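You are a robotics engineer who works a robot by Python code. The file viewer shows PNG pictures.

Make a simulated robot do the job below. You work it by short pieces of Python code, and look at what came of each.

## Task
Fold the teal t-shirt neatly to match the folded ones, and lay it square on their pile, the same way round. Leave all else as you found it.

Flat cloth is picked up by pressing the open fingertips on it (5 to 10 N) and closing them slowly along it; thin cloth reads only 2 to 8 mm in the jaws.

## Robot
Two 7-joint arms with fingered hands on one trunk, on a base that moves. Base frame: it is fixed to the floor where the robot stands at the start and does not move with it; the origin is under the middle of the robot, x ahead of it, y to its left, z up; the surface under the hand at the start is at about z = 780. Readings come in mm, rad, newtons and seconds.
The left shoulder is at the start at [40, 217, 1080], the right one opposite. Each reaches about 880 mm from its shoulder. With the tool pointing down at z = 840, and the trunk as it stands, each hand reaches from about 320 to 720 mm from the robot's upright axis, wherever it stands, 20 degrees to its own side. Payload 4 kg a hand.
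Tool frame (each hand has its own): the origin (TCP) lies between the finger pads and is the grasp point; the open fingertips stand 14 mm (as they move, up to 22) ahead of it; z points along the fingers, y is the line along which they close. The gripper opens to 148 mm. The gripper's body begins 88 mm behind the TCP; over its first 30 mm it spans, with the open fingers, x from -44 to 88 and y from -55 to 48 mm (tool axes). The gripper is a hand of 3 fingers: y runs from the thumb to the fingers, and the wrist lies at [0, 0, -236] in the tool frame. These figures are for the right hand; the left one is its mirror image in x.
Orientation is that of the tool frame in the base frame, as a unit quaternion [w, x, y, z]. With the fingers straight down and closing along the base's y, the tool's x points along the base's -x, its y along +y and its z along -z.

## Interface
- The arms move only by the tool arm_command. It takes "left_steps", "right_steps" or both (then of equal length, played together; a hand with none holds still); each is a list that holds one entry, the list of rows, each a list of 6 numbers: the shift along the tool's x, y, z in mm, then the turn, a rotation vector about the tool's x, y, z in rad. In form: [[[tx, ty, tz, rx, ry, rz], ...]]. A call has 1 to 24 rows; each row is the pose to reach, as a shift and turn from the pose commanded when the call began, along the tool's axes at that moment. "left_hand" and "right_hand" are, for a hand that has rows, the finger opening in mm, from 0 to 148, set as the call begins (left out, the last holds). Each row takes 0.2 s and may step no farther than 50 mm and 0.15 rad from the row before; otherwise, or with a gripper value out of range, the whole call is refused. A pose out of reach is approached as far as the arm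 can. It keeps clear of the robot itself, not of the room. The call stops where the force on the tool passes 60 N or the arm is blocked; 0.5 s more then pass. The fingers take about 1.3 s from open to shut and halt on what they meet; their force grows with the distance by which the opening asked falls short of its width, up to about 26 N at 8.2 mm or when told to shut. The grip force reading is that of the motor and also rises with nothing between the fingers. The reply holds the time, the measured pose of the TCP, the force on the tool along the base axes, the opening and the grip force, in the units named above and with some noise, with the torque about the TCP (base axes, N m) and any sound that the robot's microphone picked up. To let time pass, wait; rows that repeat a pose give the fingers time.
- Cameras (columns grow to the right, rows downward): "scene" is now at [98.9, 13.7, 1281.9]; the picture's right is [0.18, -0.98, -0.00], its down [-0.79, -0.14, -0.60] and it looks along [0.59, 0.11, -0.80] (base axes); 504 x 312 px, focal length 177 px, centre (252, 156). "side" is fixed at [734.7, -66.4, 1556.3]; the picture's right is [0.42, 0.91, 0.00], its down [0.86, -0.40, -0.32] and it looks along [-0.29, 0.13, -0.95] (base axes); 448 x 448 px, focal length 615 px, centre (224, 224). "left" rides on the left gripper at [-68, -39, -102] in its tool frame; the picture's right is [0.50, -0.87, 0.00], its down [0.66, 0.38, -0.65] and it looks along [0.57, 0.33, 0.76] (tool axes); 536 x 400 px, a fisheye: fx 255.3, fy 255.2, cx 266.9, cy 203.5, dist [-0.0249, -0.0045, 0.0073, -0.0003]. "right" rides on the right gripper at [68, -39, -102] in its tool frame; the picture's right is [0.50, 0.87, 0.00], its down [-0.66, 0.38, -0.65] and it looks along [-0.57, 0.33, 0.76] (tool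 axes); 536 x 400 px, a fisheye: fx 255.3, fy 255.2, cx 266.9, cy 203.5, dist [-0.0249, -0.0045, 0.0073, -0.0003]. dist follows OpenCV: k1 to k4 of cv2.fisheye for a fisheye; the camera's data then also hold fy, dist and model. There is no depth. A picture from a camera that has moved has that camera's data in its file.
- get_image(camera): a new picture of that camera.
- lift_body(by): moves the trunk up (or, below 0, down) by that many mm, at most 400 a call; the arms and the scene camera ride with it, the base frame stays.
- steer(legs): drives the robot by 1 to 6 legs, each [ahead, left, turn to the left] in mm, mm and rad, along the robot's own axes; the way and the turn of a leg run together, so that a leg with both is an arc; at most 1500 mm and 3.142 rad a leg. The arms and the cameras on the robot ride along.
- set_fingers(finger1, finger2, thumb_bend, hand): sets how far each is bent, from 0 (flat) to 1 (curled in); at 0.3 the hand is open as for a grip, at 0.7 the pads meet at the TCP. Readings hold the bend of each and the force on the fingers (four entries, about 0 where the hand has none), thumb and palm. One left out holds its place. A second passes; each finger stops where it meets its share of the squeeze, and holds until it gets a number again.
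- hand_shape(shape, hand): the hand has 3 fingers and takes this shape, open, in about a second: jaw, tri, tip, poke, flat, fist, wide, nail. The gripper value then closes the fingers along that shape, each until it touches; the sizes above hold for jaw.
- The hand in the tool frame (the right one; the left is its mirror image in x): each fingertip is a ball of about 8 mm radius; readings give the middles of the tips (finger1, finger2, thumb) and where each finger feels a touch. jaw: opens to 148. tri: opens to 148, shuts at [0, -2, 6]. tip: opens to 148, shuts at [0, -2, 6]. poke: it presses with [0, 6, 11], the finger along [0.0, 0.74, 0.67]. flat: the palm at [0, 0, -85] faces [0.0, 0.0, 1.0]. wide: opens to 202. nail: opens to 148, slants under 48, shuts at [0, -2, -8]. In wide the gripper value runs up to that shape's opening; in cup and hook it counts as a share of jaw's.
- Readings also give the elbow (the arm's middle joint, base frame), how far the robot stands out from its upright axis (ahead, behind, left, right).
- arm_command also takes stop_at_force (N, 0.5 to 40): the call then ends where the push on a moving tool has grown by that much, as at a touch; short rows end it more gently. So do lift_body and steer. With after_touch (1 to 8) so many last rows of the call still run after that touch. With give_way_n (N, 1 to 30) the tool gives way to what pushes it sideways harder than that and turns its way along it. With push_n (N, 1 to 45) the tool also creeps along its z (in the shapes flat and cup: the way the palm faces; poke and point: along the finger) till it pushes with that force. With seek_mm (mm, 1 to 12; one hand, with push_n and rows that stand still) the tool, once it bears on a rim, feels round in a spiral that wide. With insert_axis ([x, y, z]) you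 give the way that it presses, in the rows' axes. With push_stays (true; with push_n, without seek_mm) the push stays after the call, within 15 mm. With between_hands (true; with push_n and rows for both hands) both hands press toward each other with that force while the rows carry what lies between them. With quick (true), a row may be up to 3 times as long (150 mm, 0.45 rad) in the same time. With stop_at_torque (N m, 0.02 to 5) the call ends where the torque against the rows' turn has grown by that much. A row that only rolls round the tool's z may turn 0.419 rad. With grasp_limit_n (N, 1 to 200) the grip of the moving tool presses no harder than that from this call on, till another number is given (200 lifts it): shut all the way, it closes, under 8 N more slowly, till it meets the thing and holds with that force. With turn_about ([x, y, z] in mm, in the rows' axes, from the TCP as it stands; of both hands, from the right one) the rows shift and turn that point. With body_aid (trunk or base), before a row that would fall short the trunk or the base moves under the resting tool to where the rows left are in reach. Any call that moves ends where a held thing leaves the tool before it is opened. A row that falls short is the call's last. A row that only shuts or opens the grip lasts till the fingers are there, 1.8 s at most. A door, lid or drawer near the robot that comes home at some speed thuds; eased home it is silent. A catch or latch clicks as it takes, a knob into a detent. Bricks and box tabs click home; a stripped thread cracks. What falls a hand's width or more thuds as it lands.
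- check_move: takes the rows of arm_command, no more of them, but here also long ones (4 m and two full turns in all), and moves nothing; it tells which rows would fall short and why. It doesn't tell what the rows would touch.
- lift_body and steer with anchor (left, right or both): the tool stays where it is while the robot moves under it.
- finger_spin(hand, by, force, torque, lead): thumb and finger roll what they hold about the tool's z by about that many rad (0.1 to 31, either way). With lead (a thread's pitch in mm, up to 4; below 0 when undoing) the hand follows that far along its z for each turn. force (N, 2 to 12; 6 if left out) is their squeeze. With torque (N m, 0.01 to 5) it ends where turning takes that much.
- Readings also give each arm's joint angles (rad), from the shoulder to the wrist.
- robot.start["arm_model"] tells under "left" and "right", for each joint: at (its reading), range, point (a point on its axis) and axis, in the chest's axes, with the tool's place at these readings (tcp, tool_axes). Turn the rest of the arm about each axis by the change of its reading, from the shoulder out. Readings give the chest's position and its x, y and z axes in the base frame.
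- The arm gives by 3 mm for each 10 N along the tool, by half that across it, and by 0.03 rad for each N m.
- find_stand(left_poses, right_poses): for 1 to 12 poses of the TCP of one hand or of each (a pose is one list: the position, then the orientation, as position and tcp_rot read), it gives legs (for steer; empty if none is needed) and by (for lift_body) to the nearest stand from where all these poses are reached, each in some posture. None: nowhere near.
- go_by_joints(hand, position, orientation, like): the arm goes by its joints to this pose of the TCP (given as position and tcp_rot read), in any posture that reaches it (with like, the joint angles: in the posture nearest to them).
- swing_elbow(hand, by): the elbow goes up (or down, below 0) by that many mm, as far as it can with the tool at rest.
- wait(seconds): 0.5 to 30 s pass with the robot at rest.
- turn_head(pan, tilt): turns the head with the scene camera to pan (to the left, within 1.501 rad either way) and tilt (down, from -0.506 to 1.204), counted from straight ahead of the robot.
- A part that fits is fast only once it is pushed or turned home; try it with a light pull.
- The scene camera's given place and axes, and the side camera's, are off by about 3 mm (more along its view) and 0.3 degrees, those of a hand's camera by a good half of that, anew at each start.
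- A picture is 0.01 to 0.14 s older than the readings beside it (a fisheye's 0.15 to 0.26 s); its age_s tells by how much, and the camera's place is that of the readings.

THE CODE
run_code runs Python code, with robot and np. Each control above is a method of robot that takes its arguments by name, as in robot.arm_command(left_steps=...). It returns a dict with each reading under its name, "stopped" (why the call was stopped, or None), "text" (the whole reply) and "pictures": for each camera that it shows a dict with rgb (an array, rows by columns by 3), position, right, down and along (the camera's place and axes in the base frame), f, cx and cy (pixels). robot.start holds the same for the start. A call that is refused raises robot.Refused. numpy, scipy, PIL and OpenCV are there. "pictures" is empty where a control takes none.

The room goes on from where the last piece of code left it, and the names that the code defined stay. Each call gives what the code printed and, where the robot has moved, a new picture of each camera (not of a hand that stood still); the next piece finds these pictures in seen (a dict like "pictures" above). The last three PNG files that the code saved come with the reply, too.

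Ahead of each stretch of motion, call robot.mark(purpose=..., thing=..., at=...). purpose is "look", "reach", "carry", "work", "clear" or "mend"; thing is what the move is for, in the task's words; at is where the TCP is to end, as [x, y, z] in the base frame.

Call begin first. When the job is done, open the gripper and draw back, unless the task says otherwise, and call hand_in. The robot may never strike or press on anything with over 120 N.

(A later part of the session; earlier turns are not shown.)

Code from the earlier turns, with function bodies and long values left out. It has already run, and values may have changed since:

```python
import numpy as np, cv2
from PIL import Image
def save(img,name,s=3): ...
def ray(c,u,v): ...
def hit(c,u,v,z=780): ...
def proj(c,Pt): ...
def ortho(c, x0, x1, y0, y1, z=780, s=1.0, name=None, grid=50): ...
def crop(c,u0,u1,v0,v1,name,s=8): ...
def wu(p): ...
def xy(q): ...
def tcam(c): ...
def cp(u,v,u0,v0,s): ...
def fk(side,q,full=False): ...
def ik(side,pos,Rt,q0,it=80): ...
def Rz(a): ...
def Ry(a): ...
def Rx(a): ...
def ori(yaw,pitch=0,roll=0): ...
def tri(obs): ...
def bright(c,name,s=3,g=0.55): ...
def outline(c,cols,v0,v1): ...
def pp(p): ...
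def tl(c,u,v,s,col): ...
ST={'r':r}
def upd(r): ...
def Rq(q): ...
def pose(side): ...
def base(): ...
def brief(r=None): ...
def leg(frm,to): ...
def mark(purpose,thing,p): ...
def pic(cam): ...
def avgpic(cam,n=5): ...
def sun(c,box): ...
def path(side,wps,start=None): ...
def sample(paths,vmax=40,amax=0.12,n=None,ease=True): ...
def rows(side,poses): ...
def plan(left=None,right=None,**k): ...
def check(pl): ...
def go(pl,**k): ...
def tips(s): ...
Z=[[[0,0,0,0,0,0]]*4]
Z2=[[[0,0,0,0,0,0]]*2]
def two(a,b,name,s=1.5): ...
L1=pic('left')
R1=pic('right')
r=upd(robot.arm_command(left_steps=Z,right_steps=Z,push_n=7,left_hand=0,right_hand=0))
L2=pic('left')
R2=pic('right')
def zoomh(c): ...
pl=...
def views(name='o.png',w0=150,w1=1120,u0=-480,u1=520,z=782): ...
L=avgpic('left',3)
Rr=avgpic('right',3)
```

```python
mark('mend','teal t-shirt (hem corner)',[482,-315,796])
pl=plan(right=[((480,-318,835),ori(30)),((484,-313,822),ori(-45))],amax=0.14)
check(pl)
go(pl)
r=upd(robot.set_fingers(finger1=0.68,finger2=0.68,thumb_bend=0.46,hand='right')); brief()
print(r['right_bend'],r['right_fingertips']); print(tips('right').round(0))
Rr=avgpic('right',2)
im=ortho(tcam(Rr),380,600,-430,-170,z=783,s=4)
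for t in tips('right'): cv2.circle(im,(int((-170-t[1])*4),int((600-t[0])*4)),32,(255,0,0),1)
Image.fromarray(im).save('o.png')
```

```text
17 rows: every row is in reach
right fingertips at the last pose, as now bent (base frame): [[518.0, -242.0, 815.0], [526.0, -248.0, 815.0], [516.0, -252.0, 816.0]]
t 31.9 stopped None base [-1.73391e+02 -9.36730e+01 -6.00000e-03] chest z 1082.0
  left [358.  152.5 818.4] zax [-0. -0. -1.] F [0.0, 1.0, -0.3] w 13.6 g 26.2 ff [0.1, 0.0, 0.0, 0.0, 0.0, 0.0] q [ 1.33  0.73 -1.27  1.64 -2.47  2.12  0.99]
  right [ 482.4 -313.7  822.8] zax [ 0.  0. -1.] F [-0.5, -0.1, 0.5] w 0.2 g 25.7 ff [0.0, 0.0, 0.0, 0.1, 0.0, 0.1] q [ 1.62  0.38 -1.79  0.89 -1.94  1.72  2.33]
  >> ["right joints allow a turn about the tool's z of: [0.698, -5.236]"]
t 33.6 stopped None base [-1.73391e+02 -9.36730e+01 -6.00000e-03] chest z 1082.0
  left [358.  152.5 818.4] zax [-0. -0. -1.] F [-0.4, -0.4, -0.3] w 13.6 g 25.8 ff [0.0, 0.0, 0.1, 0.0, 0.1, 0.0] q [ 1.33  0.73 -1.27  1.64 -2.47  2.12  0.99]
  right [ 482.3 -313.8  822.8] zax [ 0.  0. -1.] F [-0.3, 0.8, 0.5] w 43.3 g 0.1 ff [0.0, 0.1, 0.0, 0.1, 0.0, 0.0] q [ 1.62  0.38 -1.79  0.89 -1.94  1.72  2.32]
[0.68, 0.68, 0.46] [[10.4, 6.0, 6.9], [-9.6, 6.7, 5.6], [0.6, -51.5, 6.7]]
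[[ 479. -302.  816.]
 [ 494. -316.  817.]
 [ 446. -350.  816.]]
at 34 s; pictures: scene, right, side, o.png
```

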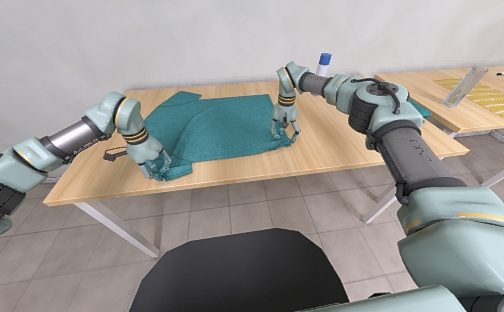

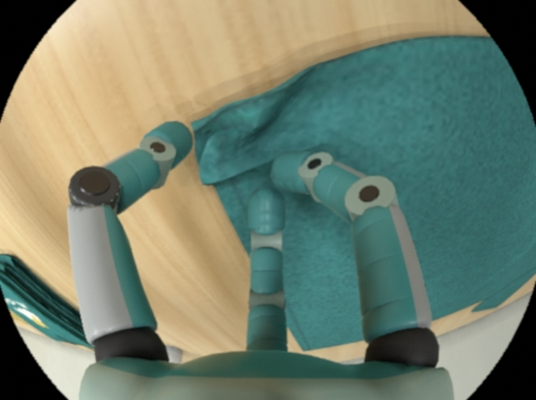

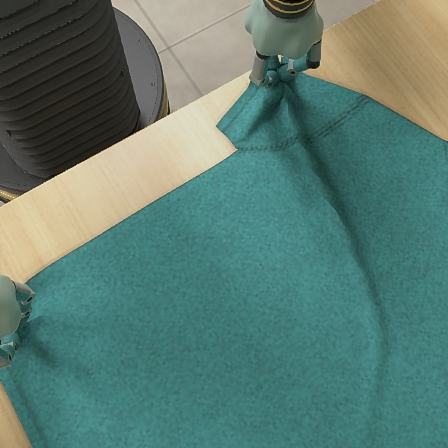

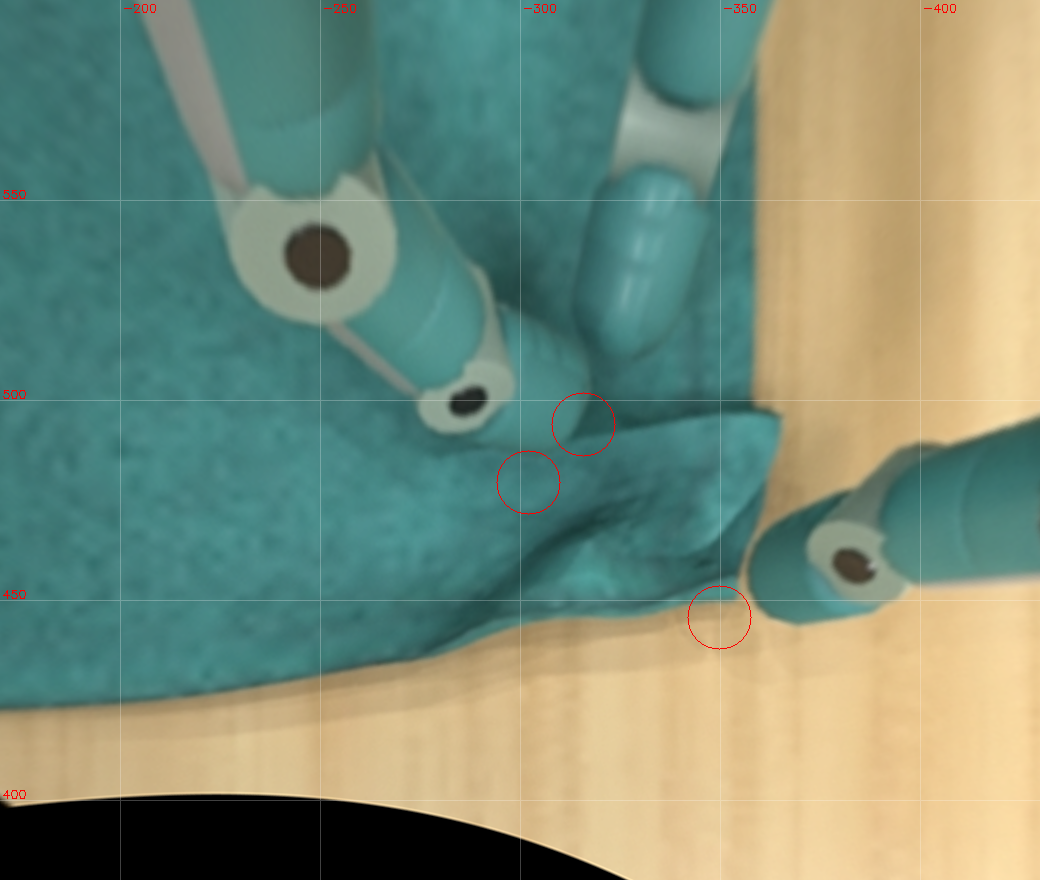

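```python
pl=plan(right=[((486,-318,800),ori(-45))],n=3,ease=False); go(pl)
r=upd(robot.arm_command(right_steps=Z,push_n=7)); brief(); print(r['right_fingertips'])
ims=[zoomh(pic('right'))]
for b in (0.57,0.66):
    r=upd(robot.set_fingers(thumb_bend=b,hand='right')); brief(); print(r['right_bend'],r['right_fingertips'])
    ims.append(zoomh(pic('right')))
save(np.hstack(ims),'g.png',2)
```

```text
t 34.6 stopped None base [-1.73391e+02 -9.36730e+01 -6.00000e-03] chest z 1082.0
  left [358.  152.5 818.4] zax [-0. -0. -1.] F [-0.5, 0.5, -0.7] w 13.6 g 26.1 ff [0.0, 0.0, 0.0, 0.0, 0.1, 0.0] q [ 1.33  0.73 -1.27  1.64 -2.47  2.13  0.99]
  right [ 486.2 -317.1  800.5] zax [ 0.  0. -1.] F [0.4, -0.1, 0.4] w 43.6 g 0.1 ff [0.0, 0.0, 0.0, 0.1, 0.0, 0.1] q [ 1.58  0.36 -1.79  0.84 -1.94  1.68  2.31]
  >> ["right joints allow a turn about the tool's z of: [0.698, -5.236]"]
t 36.3 stopped None base [-1.73391e+02 -9.36730e+01 -6.00000e-03] chest z 1083.2
  left [357.8 152.7 818.4] zax [-0. -0. -1.] F [-0.1, -0.4, -0.5] w 13.6 g 26.2 ff [0.0, 0.0, 0.0, 0.0, 0.1, 0.0] q [ 1.33  0.73 -1.27  1.64 -2.47  2.12  0.99]
  right [ 486.7 -316.5  795.9] zax [ 0.01 -0.   -1.  ] F [-1.2, 1.6, 7.4] w 42.9 g 0.0 ff [0.1, 0.0, 0.0, 0.0, 0.1, 0.1] q [ 1.57  0.35 -1.79  0.82 -1.94  1.68  2.3 ]
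  >> ["right joints allow a turn about the tool's z of: [0.698, -5.236]"]
[[9.6, 4.1, 5.2], [-9.9, 5.5, 4.4], [0.6, -51.5, 6.7]]
t 37.9 stopped None base [-1.73391e+02 -9.36730e+01 -6.00000e-03] chest z 1083.2
  left [357.7 152.8 818.5] zax [-0. -0. -1.] F [-0.2, 1.1, 0.9] w 13.6 g 26.1 ff [0.0, 0.1, 0.0, 0.0, 0.0, 0.0] q [ 1.33  0.73 -1.27  1.64 -2.47  2.12  0.99]
  right [ 486.7 -316.5  795.9] zax [ 0.01 -0.   -1.  ] F [1.0, 1.1, 5.5] w 25.4 g 0.1 ff [0.0, 0.0, 0.1, 0.1, 0.0, 0.0] q [ 1.57  0.35 -1.79  0.82 -1.94  1.68  2.31]
[0.69, 0.69, 0.56] [[9.6, 4.1, 5.2], [-9.9, 5.5, 4.4], [-0.3, -34.3, 5.8]]
t 39.1 stopped None base [-1.73391e+02 -9.36730e+01 -6.00000e-03] chest z 1083.2
  left [357.8 152.7 818.4] zax [-0. -0. -1.] F [-0.3, -0.7, -0.8] w 13.6 g 25.7 ff [0.1, 0.0, 0.1, 0.1, 0.1, 0.1] q [ 1.33  0.73 -1.27  1.64 -2.47  2.12  0.99]
  right [ 486.8 -316.8  796. ] zax [ 0.01 -0.   -1.  ] F [-0.5, -0.6, 6.1] w 7.3 g 0.1 ff [0.0, 0.0, 0.0, 0.1, 0.2, 0.0] q [ 1.57  0.35 -1.79  0.82 -1.94  1.68  2.3 ]
[0.69, 0.69, 0.67] [[9.6, 4.1, 5.2], [-10.0, 6.5, 5.0], [-0.1, -14.6, 5.9]]
at 40 s; pictures: scene, right, side, g.png
```

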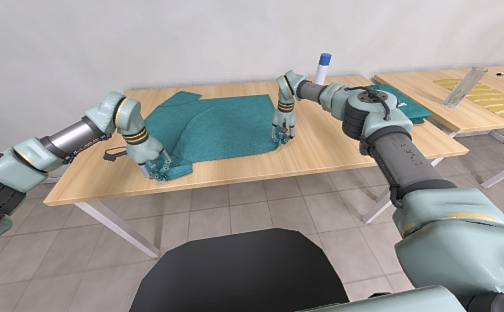

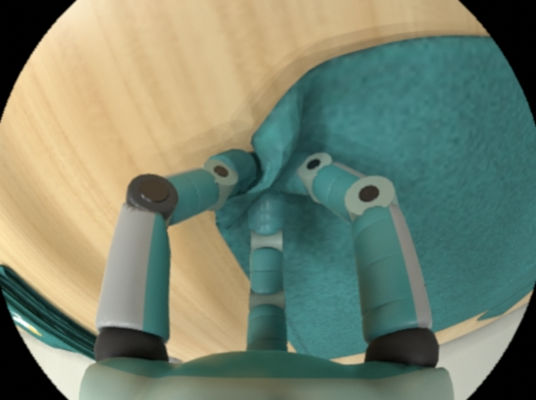

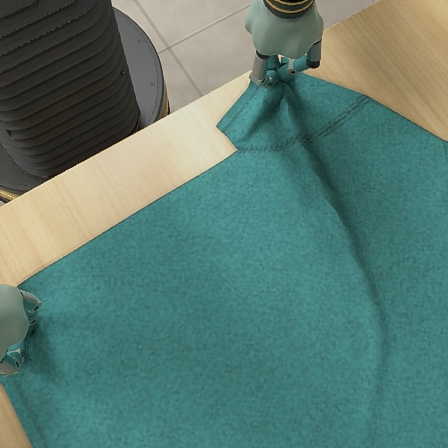

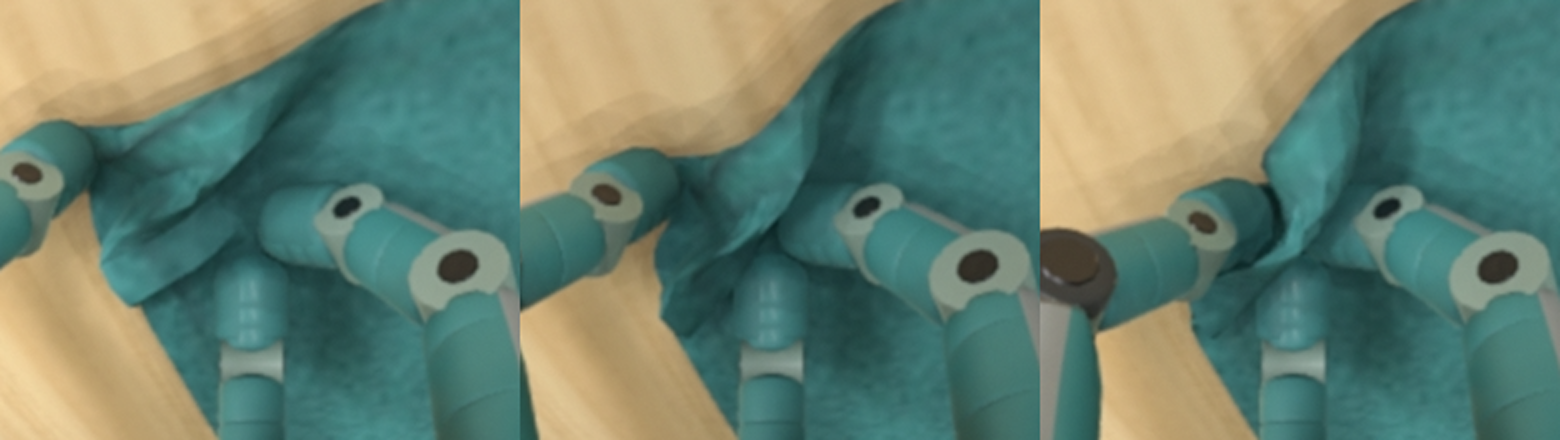

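```python
r=upd(robot.arm_command(right_steps=[[[0,0,0,0,0,0]]*2],right_hand=0,grasp_limit_n=14)); brief(); print(r['right_bend'],r['right_fingertips'])
ims=[zoomh(pic('right'))]
pl=plan(right=[((486,-312,822),ori(-45))],n=3,ease=False); r=go(pl); print(r['right_bend'],r['right_fingertips'])
ims.append(zoomh(pic('right')))
save(np.hstack(ims),'g.png',2.8)
```

```text
t 40.7 stopped None base [-1.73391e+02 -9.36730e+01 -6.00000e-03] chest z 1083.2
  left [357.5 152.6 818.7] zax [-0. -0. -1.] F [0.1, 0.0, -0.7] w 13.7 g 26.9 ff [0.0, 0.0, 0.0, 0.1, 0.0, 0.0] q [ 1.33  0.73 -1.27  1.64 -2.47  2.12  0.99]
  right [ 487.1 -317.4  794.8] zax [ 0.01 -0.   -1.  ] F [-2.8, -0.9, 8.2] w 2.0 g 14.1 ff [0.0, 0.0, 0.1, 0.1, 3.0, 0.0] q [ 1.57  0.35 -1.79  0.82 -1.93  1.68  2.3 ]
  >> ["right joints allow a turn about the tool's z of: [0.698, -5.236]"]
[0.71, 0.71, 0.69] [[4.0, 5.5, 5.4], [-4.6, 4.9, 4.9], [-0.4, -12.0, 6.6]]
t 42.5 stopped None base [-1.73391e+02 -9.36730e+01 -6.00000e-03] chest z 1081.8
  left [358.  152.5 818.4] zax [-0. -0. -1.] F [-0.4, 0.0, 0.6] w 13.7 g 26.0 ff [0.0, 0.1, 0.0, 0.0, 0.0, 0.1] q [ 1.33  0.73 -1.27  1.64 -2.47  2.13  0.99]
  right [ 485.8 -311.6  818.6] zax [-0.01 -0.   -1.  ] F [-0.1, -0.1, -0.2] w 0.4 g 14.0 ff [0.0, 0.0, 0.0, 0.1, 0.1, 0.0] q [ 1.61  0.34 -1.8   0.82 -1.93  1.74  2.28]
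  >> ["right joints allow a turn about the tool's z of: [0.698, -5.236]"]
[0.71, 0.71, 0.7] [[4.8, 4.5, 4.8], [-4.6, 4.9, 4.9], [0.4, -10.7, 6.4]]
at 43 s; pictures: scene, right, side, g.png
```

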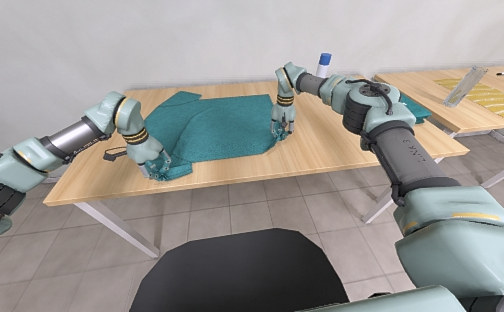

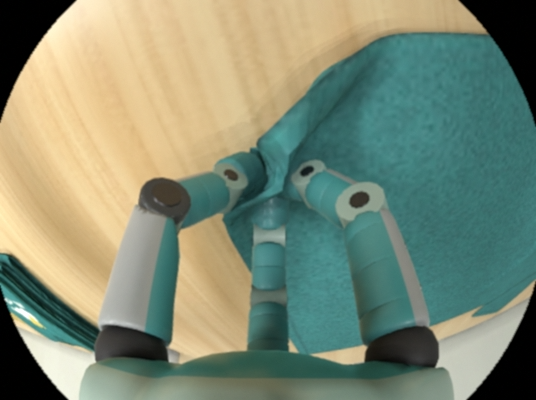

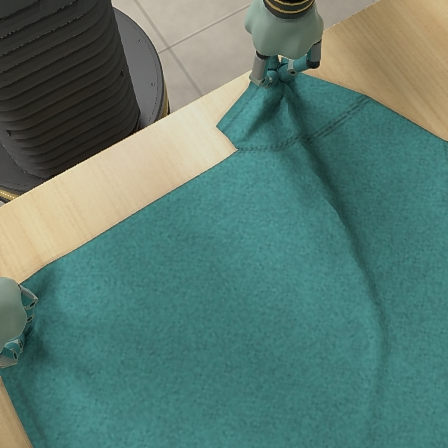

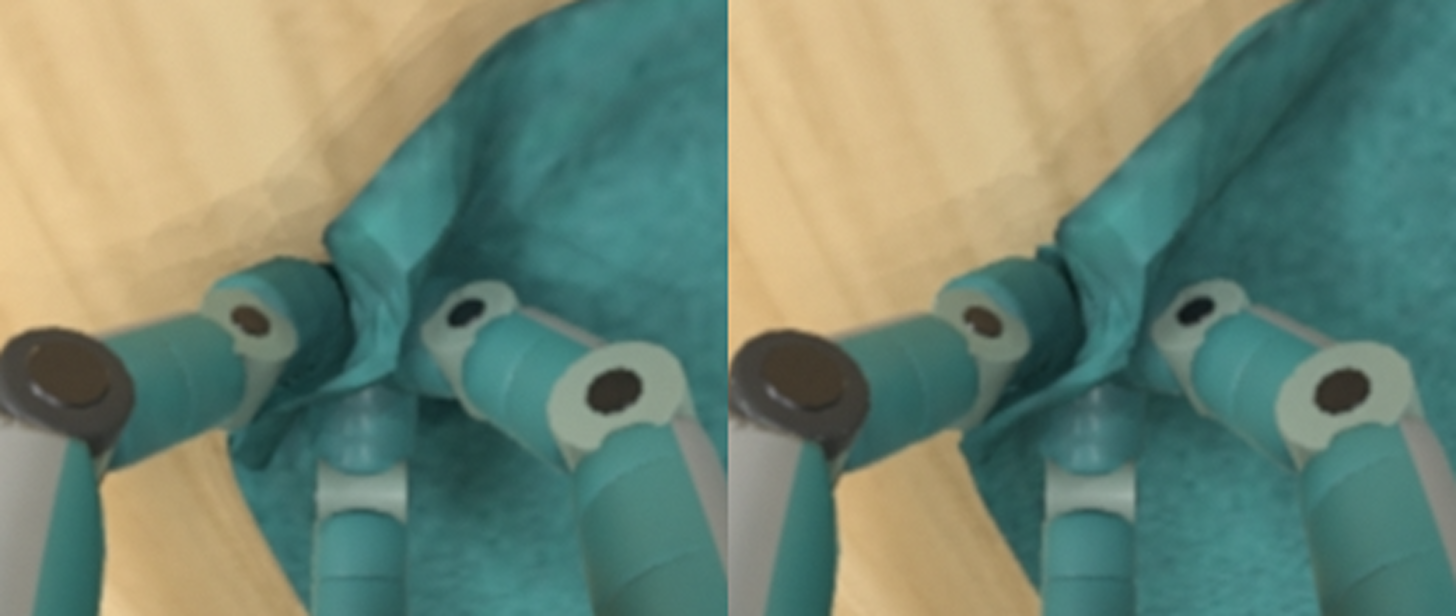

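```python
mark('work','teal t-shirt (fold the near side in)',[700,152,812])
pl=plan(left=[((375,152,868),ori(138,-3)),((420,152,912),ori(138,-8))],right=[((492,-314,826),ori(-45,0)),((502,-316,834),ori(-45,0))],vmax=25)
check(pl); r=go(pl)
if not r['stopped']:
    r=upd(robot.steer(legs=[leg(base(),[52,-90,0])],anchor='both')); brief()
S,D=views()
```

```text
7 rows: every row is in reach
left fingertips at the last pose, as now bent (base frame): [[388.0, 204.0, 912.0], [400.0, 196.0, 909.0], [402.0, 212.0, 909.0]]
right fingertips at the last pose, as now bent (base frame): [[538.0, -242.0, 829.0], [546.0, -248.0, 829.0], [532.0, -258.0, 827.0]]
t 47.0 stopped None base [-1.73391e+02 -9.36730e+01 -6.00000e-03] chest z 1081.8
  left [420.8 152.  912.3] zax [-0.13  0.   -0.99] F [0.1, 1.0, -0.2] w 13.7 g 25.6 ff [0.0, 0.0, 0.0, 0.1, 0.0, 0.0] q [ 1.64  0.52 -1.46  1.11 -2.36  2.31  0.6 ]
  right [ 501.6 -315.6  834.5] zax [-0.  0. -1.] F [0.0, 0.4, 0.0] w 0.4 g 13.9 ff [0.0, 0.0, 0.0, 0.0, 0.0, 0.0] q [ 1.62  0.29 -1.81  0.67 -1.91  1.77  2.17]
  >> ["left joints allow a turn about the tool's z of: [3.665, -2.618]", "right joints allow a turn about the tool's z of: [0.873, -5.061]"]
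t 52.4 stopped None base [ 5.3696e+01 -9.0560e+01  2.0000e-03] chest z 1082.4
  left [418.9 150.5 912.5] zax [-0.13 -0.   -0.99] F [0.2, -0.9, -0.4] w 13.7 g 26.4 ff [0.0, 0.1, 0.1, 0.0, 0.1, 0.1] q [ 1.44  0.9  -1.16  2.18 -2.27  2.44  1.21]
  right [ 499.1 -317.5  834.1] zax [ 0.  0. -1.] F [-1.0, -0.1, -0.7] w 0.4 g 13.8 ff [0.0, 0.0, 0.1, 0.0, 0.0, 0.0] q [ 1.67  0.85 -1.74  2.01 -2.1   1.75  2.98]
at 54 s; pictures: scene, right, left, side, o.png, side_o.png
```

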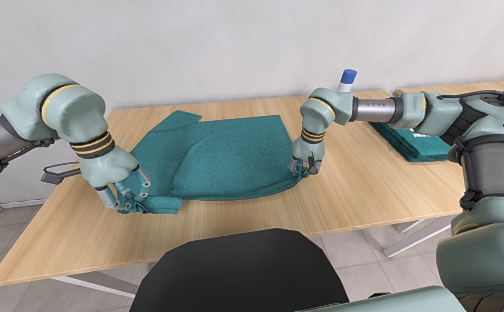

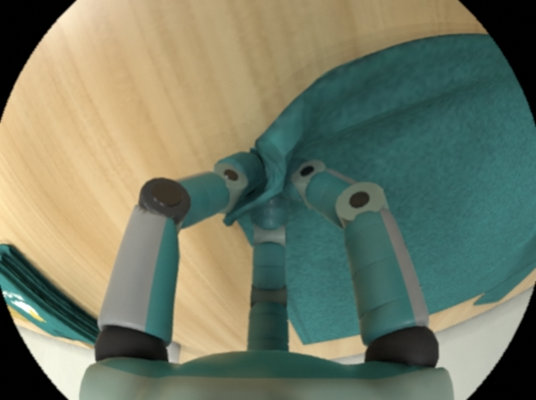

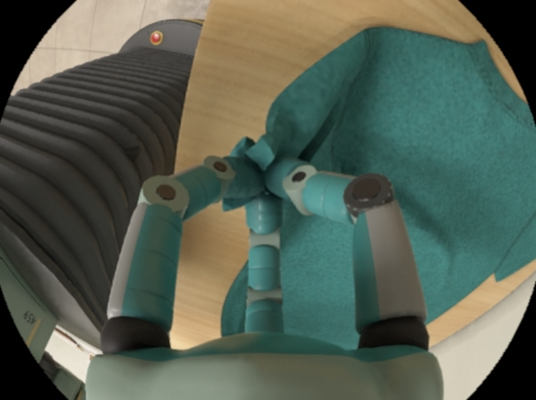

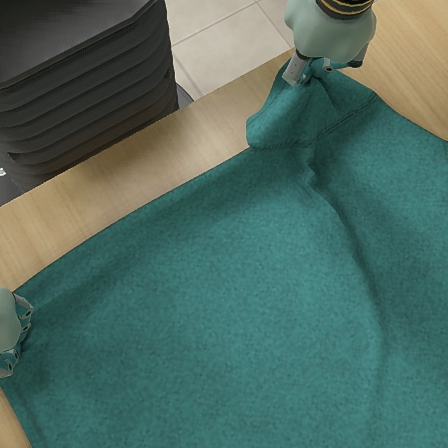

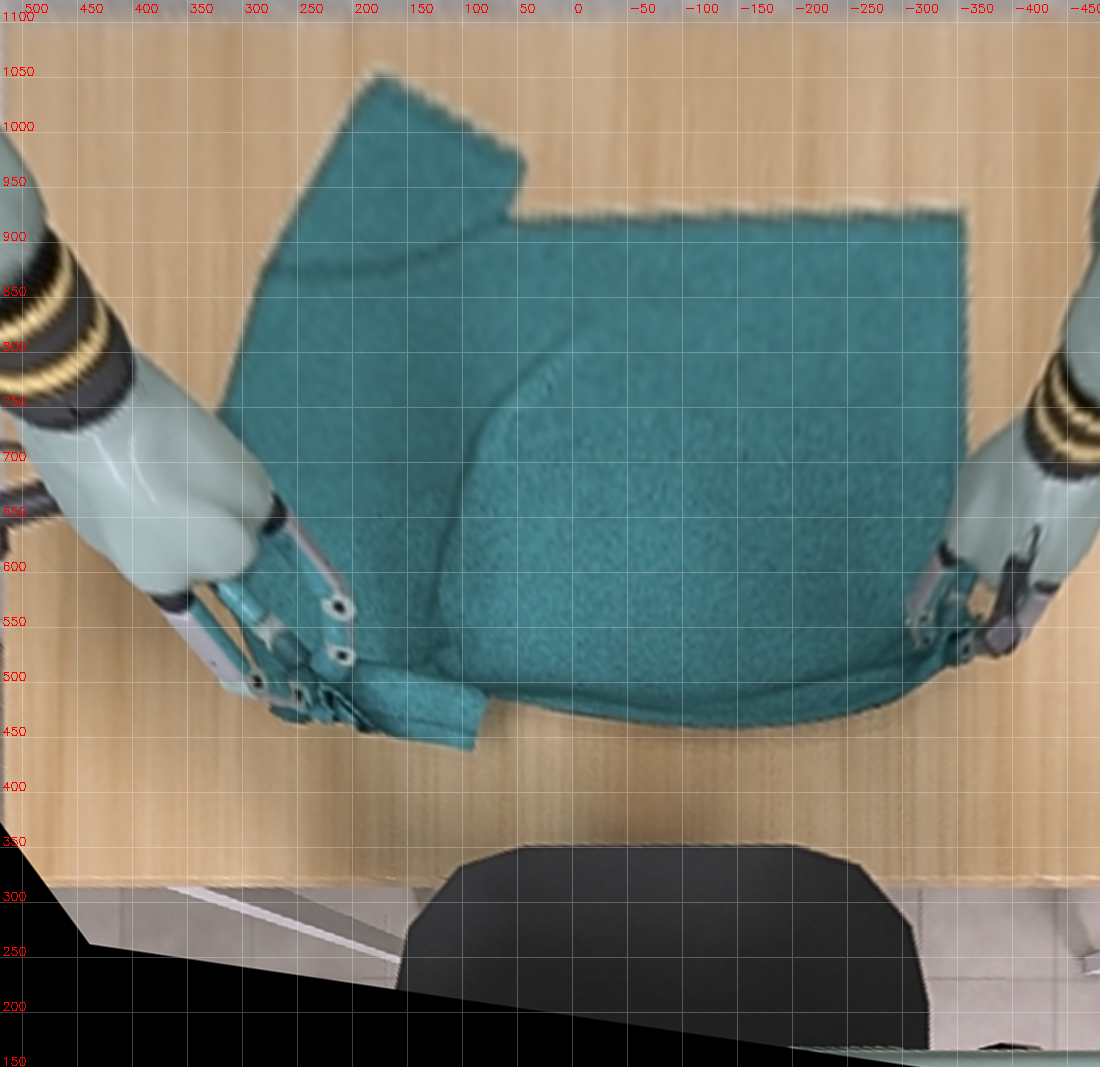

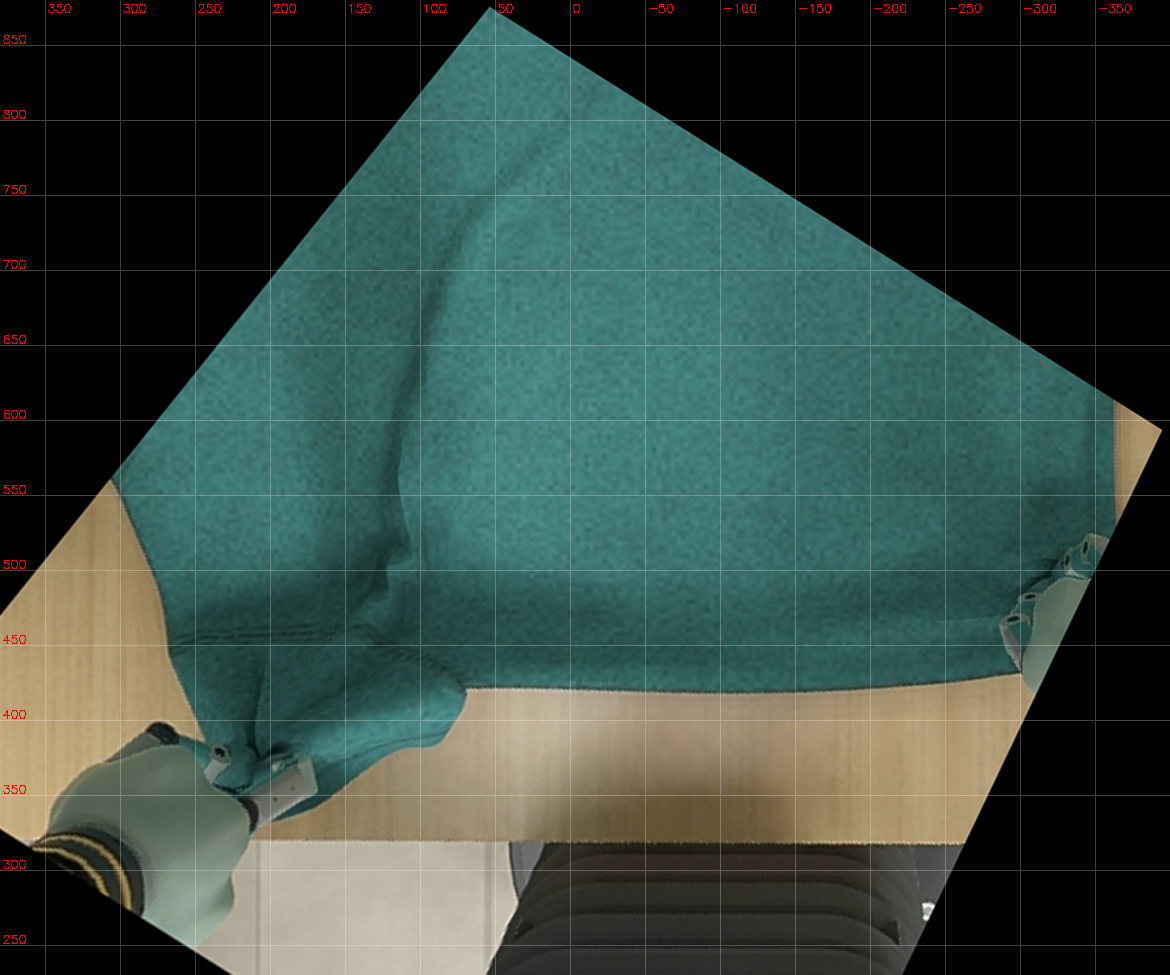

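```python
LW=[((468,152,938),ori(138,-25)),((525,152,946),ori(138,-32)),((600,152,925),ori(138,-22)),((662,152,874),ori(138,-11)),((692,152,830),ori(138,-5))]
RW=[((515,-317,840),ori(-40,-22)),((534,-317,842),ori(-35,-42)),((553,-318,838),ori(-35,-42)),((570,-318,830),ori(-35,-37)),((578,-318,820),ori(-35,-35))]
pl=plan(left=LW,right=RW,vmax=28,amax=0.11)
check(pl)
def simq(side,poses,b=None,q=None,cz=None):
    b=base() if b is None else b; q=q if q is not None else ST['r'][side+'_joint angles']; cz=cz or ST['r']['chest position'][2]
    out=[]
    for p,R in poses:
        Rb=Rz(-b[2]); q,e,a=ik(side,Rb@(np.array(p)-[b[0],b[1],cz]),Rb@R,q); out.append((q,e,a))
    return out
for s in pl:
    for q,e,a in simq(s,pl[s])[::3]: print(s,q.round(2),round(e,1),round(a,3))
```

```text
17 rows: every row is in reach
left fingertips at the last pose, as now bent (base frame): [[657.0, 240.0, 828.0], [669.0, 231.0, 826.0], [671.0, 247.0, 826.0]]
right fingertips at the last pose, as now bent (base frame): [[610.0, -234.0, 817.0], [617.0, -239.0, 812.0], [607.0, -251.0, 818.0]]
left [ 1.46  0.88 -1.2   2.1  -2.27  2.45  1.16] 0.0 0.0
left [ 1.6   0.78 -1.4   1.75 -2.21  2.57  0.87] 0.0 0.0
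left [ 1.72  0.63 -1.63  1.38 -2.18  2.65  0.57] 0.0 0.0
left [ 1.74  0.48 -1.73  1.03 -2.2   2.58  0.38] 0.0 0.0
left [ 1.65  0.39 -1.62  0.8  -2.27  2.34  0.4 ] 0.0 0.0
left [ 1.53  0.35 -1.49  0.71 -2.31  2.07  0.5 ] 0.0 0.0
right [ 1.66  0.82 -1.75  1.94 -2.06  1.76  2.92] 0.0 0.0
right [ 1.69  0.68 -1.83  1.6  -1.86  1.93  2.54] 0.0 0.0
right [ 1.69  0.46 -2.02  1.13 -1.74  2.22  2.01] 0.1 0.0
right [ 1.66  0.29 -2.21  0.78 -1.74  2.45  1.6 ] 0.1 0.0
right [ 1.64  0.26 -2.22  0.68 -1.75  2.43  1.56] 0.0 0.0
right [ 1.62  0.26 -2.17  0.67 -1.75  2.35  1.62] 0.0 0.0
at 57 s; pictures: scene, side
```

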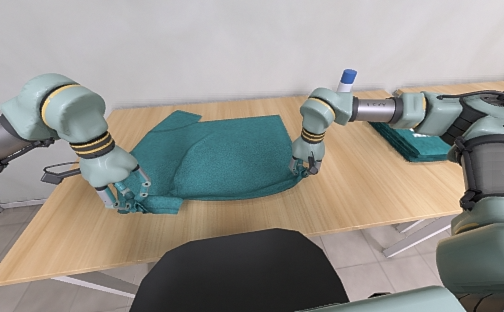

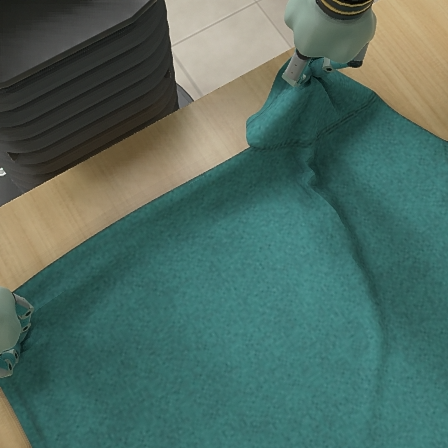

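```python
r=go(pl)
S,D=views(w0=350)
```

```text
t 64.2 stopped None base [ 5.3597e+01 -9.0547e+01  2.0000e-03] chest z 1082.6
  left [693.3 152.3 830. ] zax [-0.09  0.   -1.  ] F [-1.4, -1.2, -0.1] w 13.7 g 25.4 ff [0.0, 0.0, 0.1, 0.1, 0.1, 0.0] q [ 1.57  0.38 -1.64  0.8  -2.13  1.95  0.61]
  right [ 578.5 -318.4  820.6] zax [-0.57  0.   -0.82] F [0.5, 0.6, 0.5] w 0.2 g 13.7 ff [0.0, 0.0, 0.1, 0.0, 0.1, 0.0] q [ 1.64  0.31 -2.12  0.77 -1.75  2.3   1.71]
  >> ["left joints allow a turn about the tool's z of: [3.665, -2.618]", "right joints allow a turn about the tool's z of: [1.396, -4.712]"]
at 65 s; pictures: scene, right, left, side, o.png, side_o.png
```

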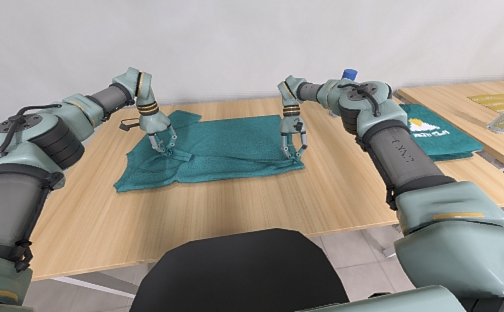

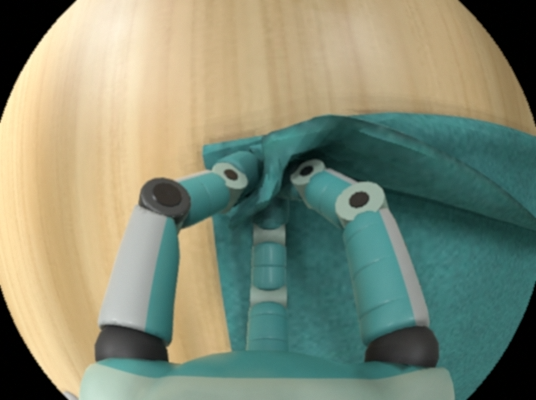

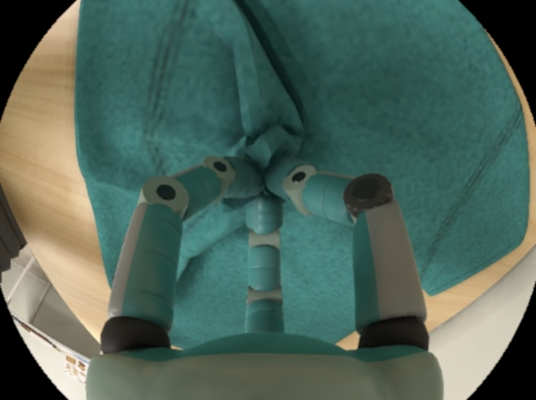

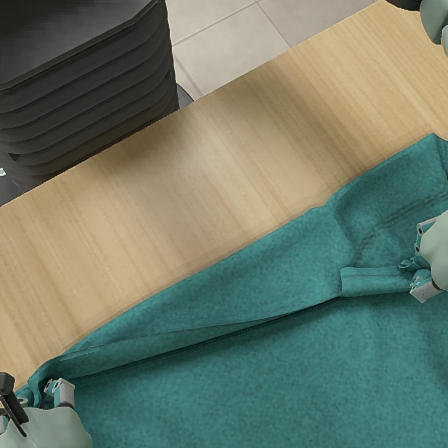

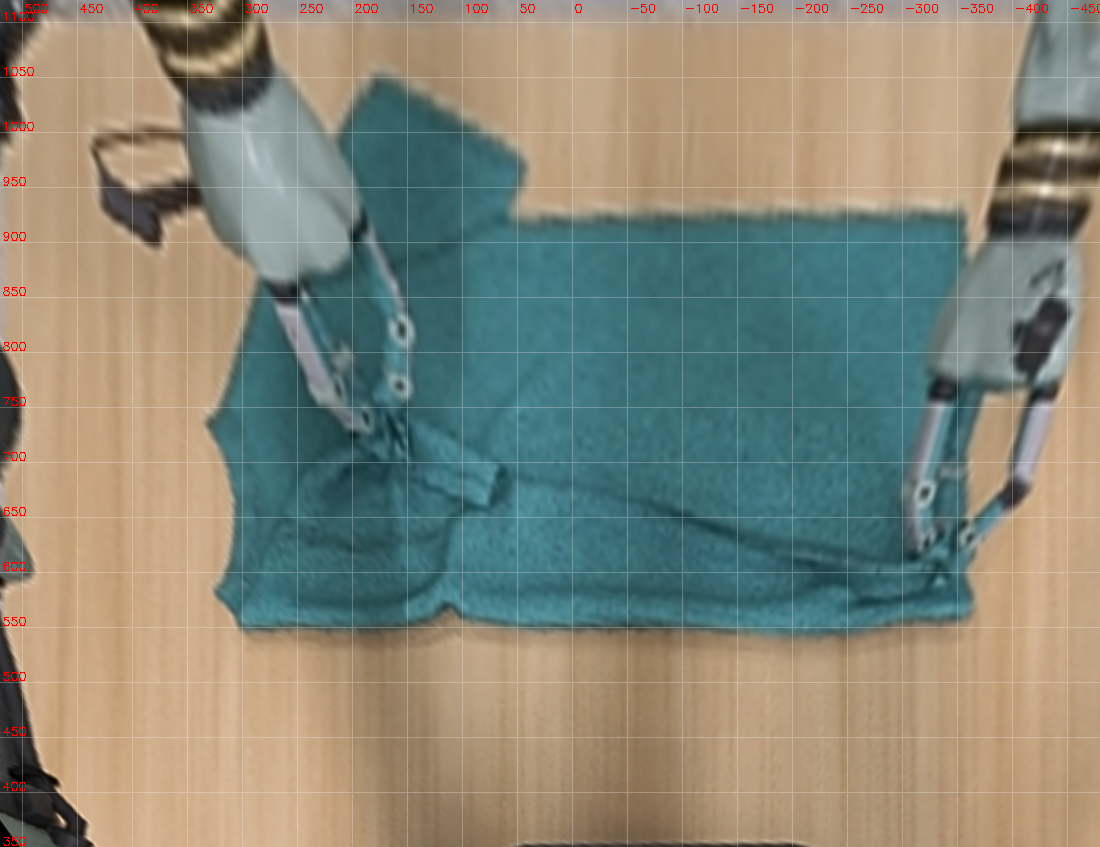

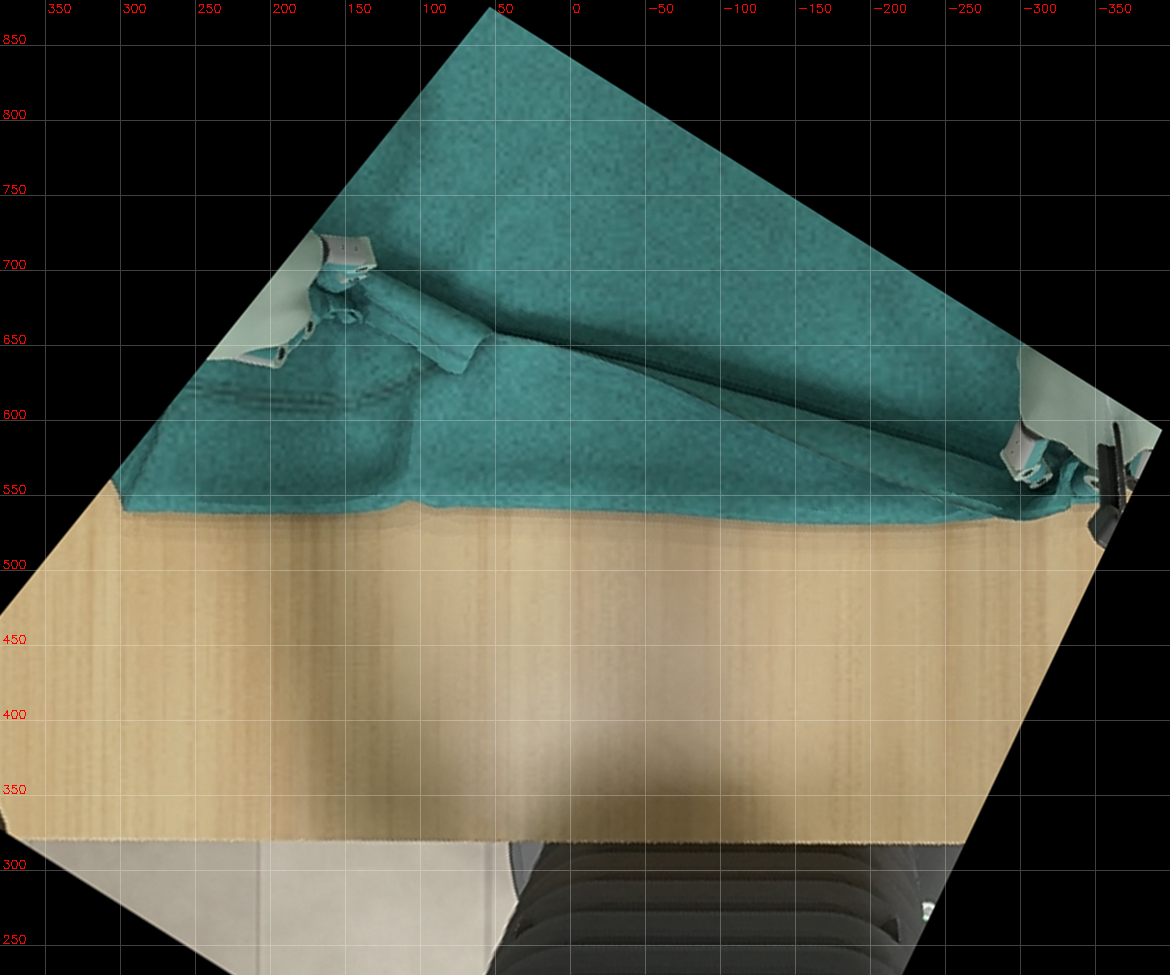

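```python
pl=plan(left=[((674,157,832),ori(138,-10)),((664,160,814),ori(138,-14))],right=[((569,-318,821),ori(-35,-38)),((565,-317,812),ori(-35,-40))],vmax=10)
r=go(pl)
S,D=views(w0=350)
```

```text
t 70.2 stopped None base [ 5.3597e+01 -9.0547e+01  2.0000e-03] chest z 1082.6
  left [661.5 160.  813.7] zax [-0.24 -0.   -0.97] F [0.7, 0.5, 0.3] w 13.7 g 25.8 ff [0.0, 0.1, 0.1, 0.0, 0.0, 0.1] q [ 1.56  0.35 -1.72  0.71 -2.09  2.08  0.48]
  right [ 566.2 -315.6  811.5] zax [-0.64  0.01 -0.77] F [0.1, 0.5, -0.4] w 0.2 g 13.7 ff [0.1, 0.0, 0.0, 0.1, 0.0, 0.0] q [ 1.61  0.28 -2.17  0.72 -1.75  2.39  1.62]
  >> ["left joints allow a turn about the tool's z of: [3.491, -2.618]", "right joints allow a turn about the tool's z of: [1.396, -4.538]"]
at 71 s; pictures: scene, right, left, side, o.png, side_o.png
```

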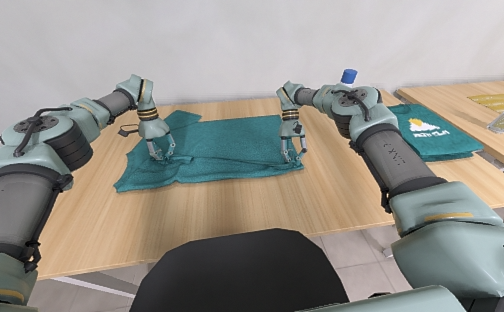

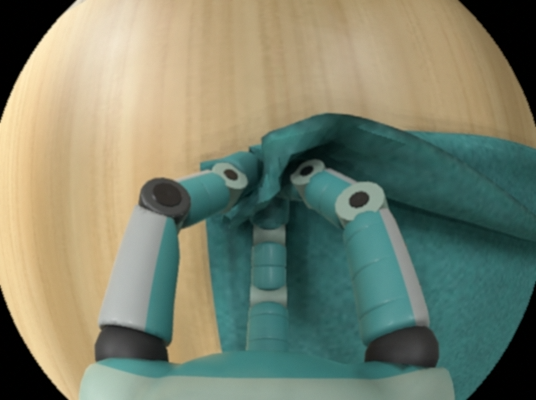

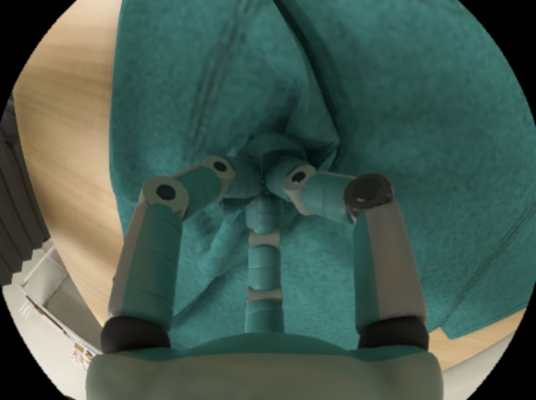

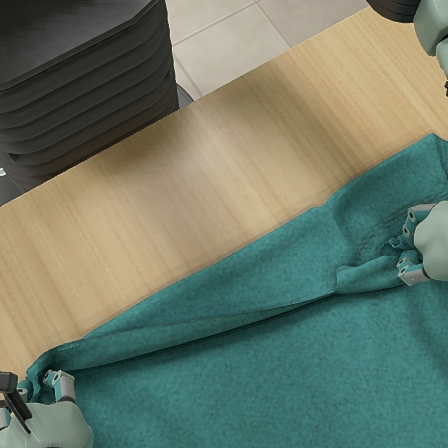

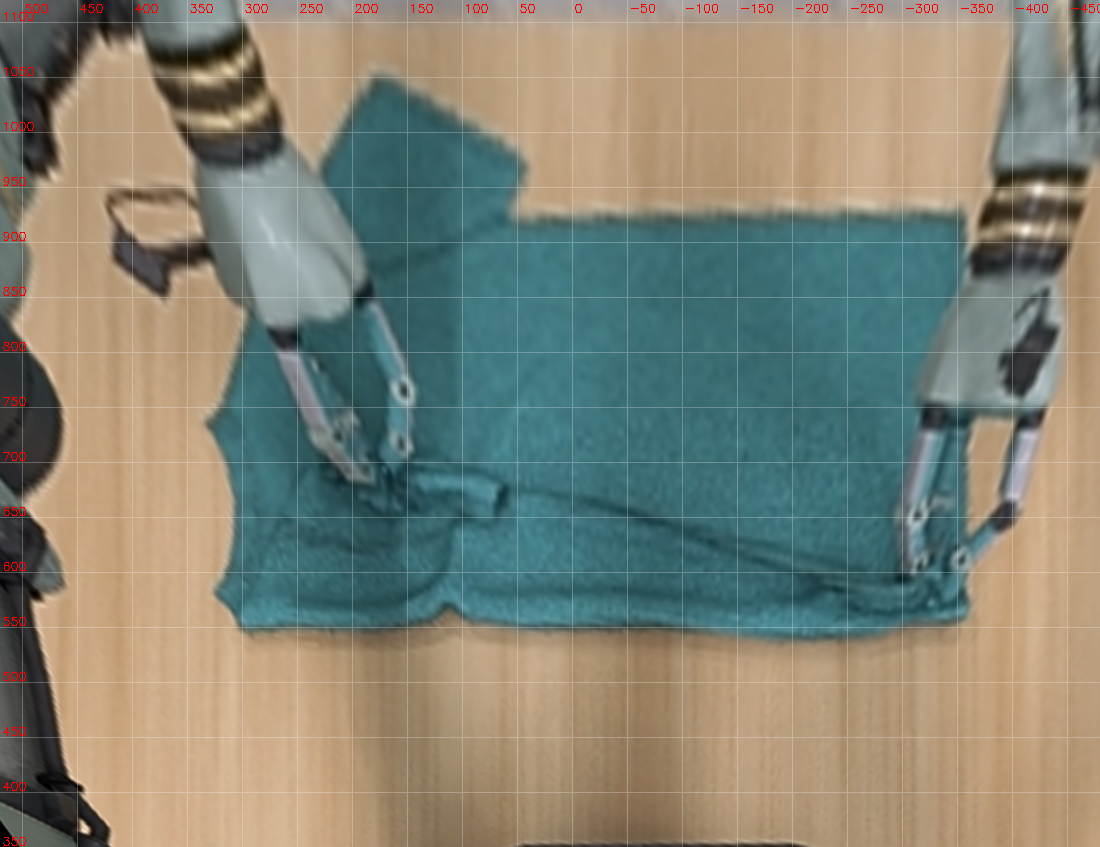

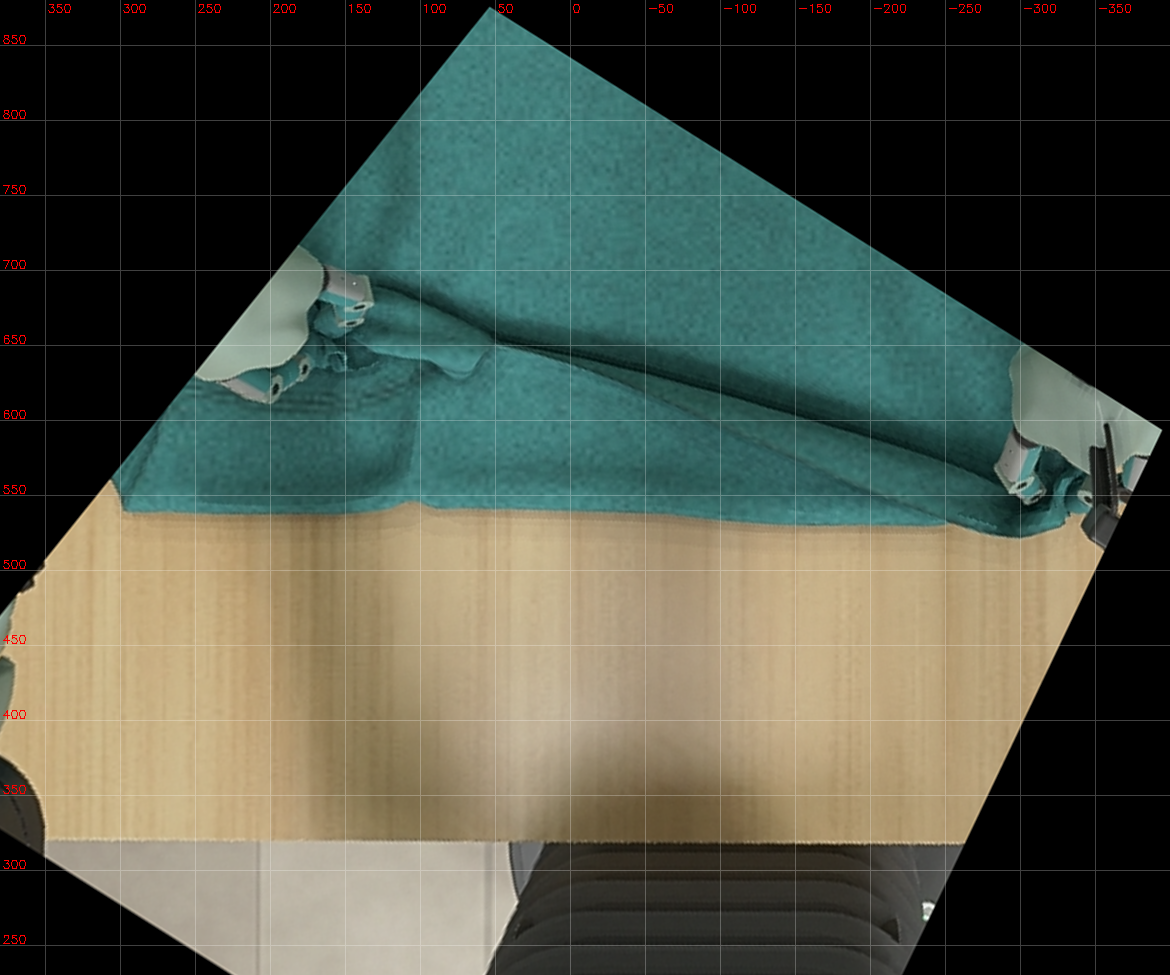

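```python
mark('mend','teal t-shirt (near fold line)',[660,164,814])
LW=[((630,160,872),ori(138,-20)),((570,160,912),ori(138,-28)),((500,160,912),ori(138,-28))]
RW=[((555,-316,828),ori(-35,-40)),((540,-315,834),ori(-35,-38)),((522,-314,832),ori(-35,-36))]
pl=plan(left=LW,right=RW,vmax=30); r=go(pl)
S,D=views(w0=350)
```

```text
t 75.3 stopped None base [ 5.3597e+01 -9.0547e+01  2.0000e-03] chest z 1084.3
  left [500.1 159.3 910.5] zax [-0.47  0.   -0.88] F [-0.5, -0.3, -1.3] w 13.7 g 26.1 ff [0.0, 0.0, 0.1, 0.0, 0.0, 0.0] q [ 1.7   0.69 -1.67  1.5  -2.05  2.44  0.76]
  right [ 521.9 -315.4  831.6] zax [-0.59 -0.01 -0.8 ] F [0.1, 0.0, -0.4] w 0.2 g 14.4 ff [0.0, 0.0, 0.0, 0.0, 0.0, 0.0] q [ 1.68  0.49 -2.01  1.2  -1.74  2.2   2.04]
  >> ["left joints allow a turn about the tool's z of: [3.84, -2.443]", "right joints allow a turn about the tool's z of: [1.047, -4.887]"]
at 76 s; pictures: scene, right, left, side, o.png, side_o.png
```

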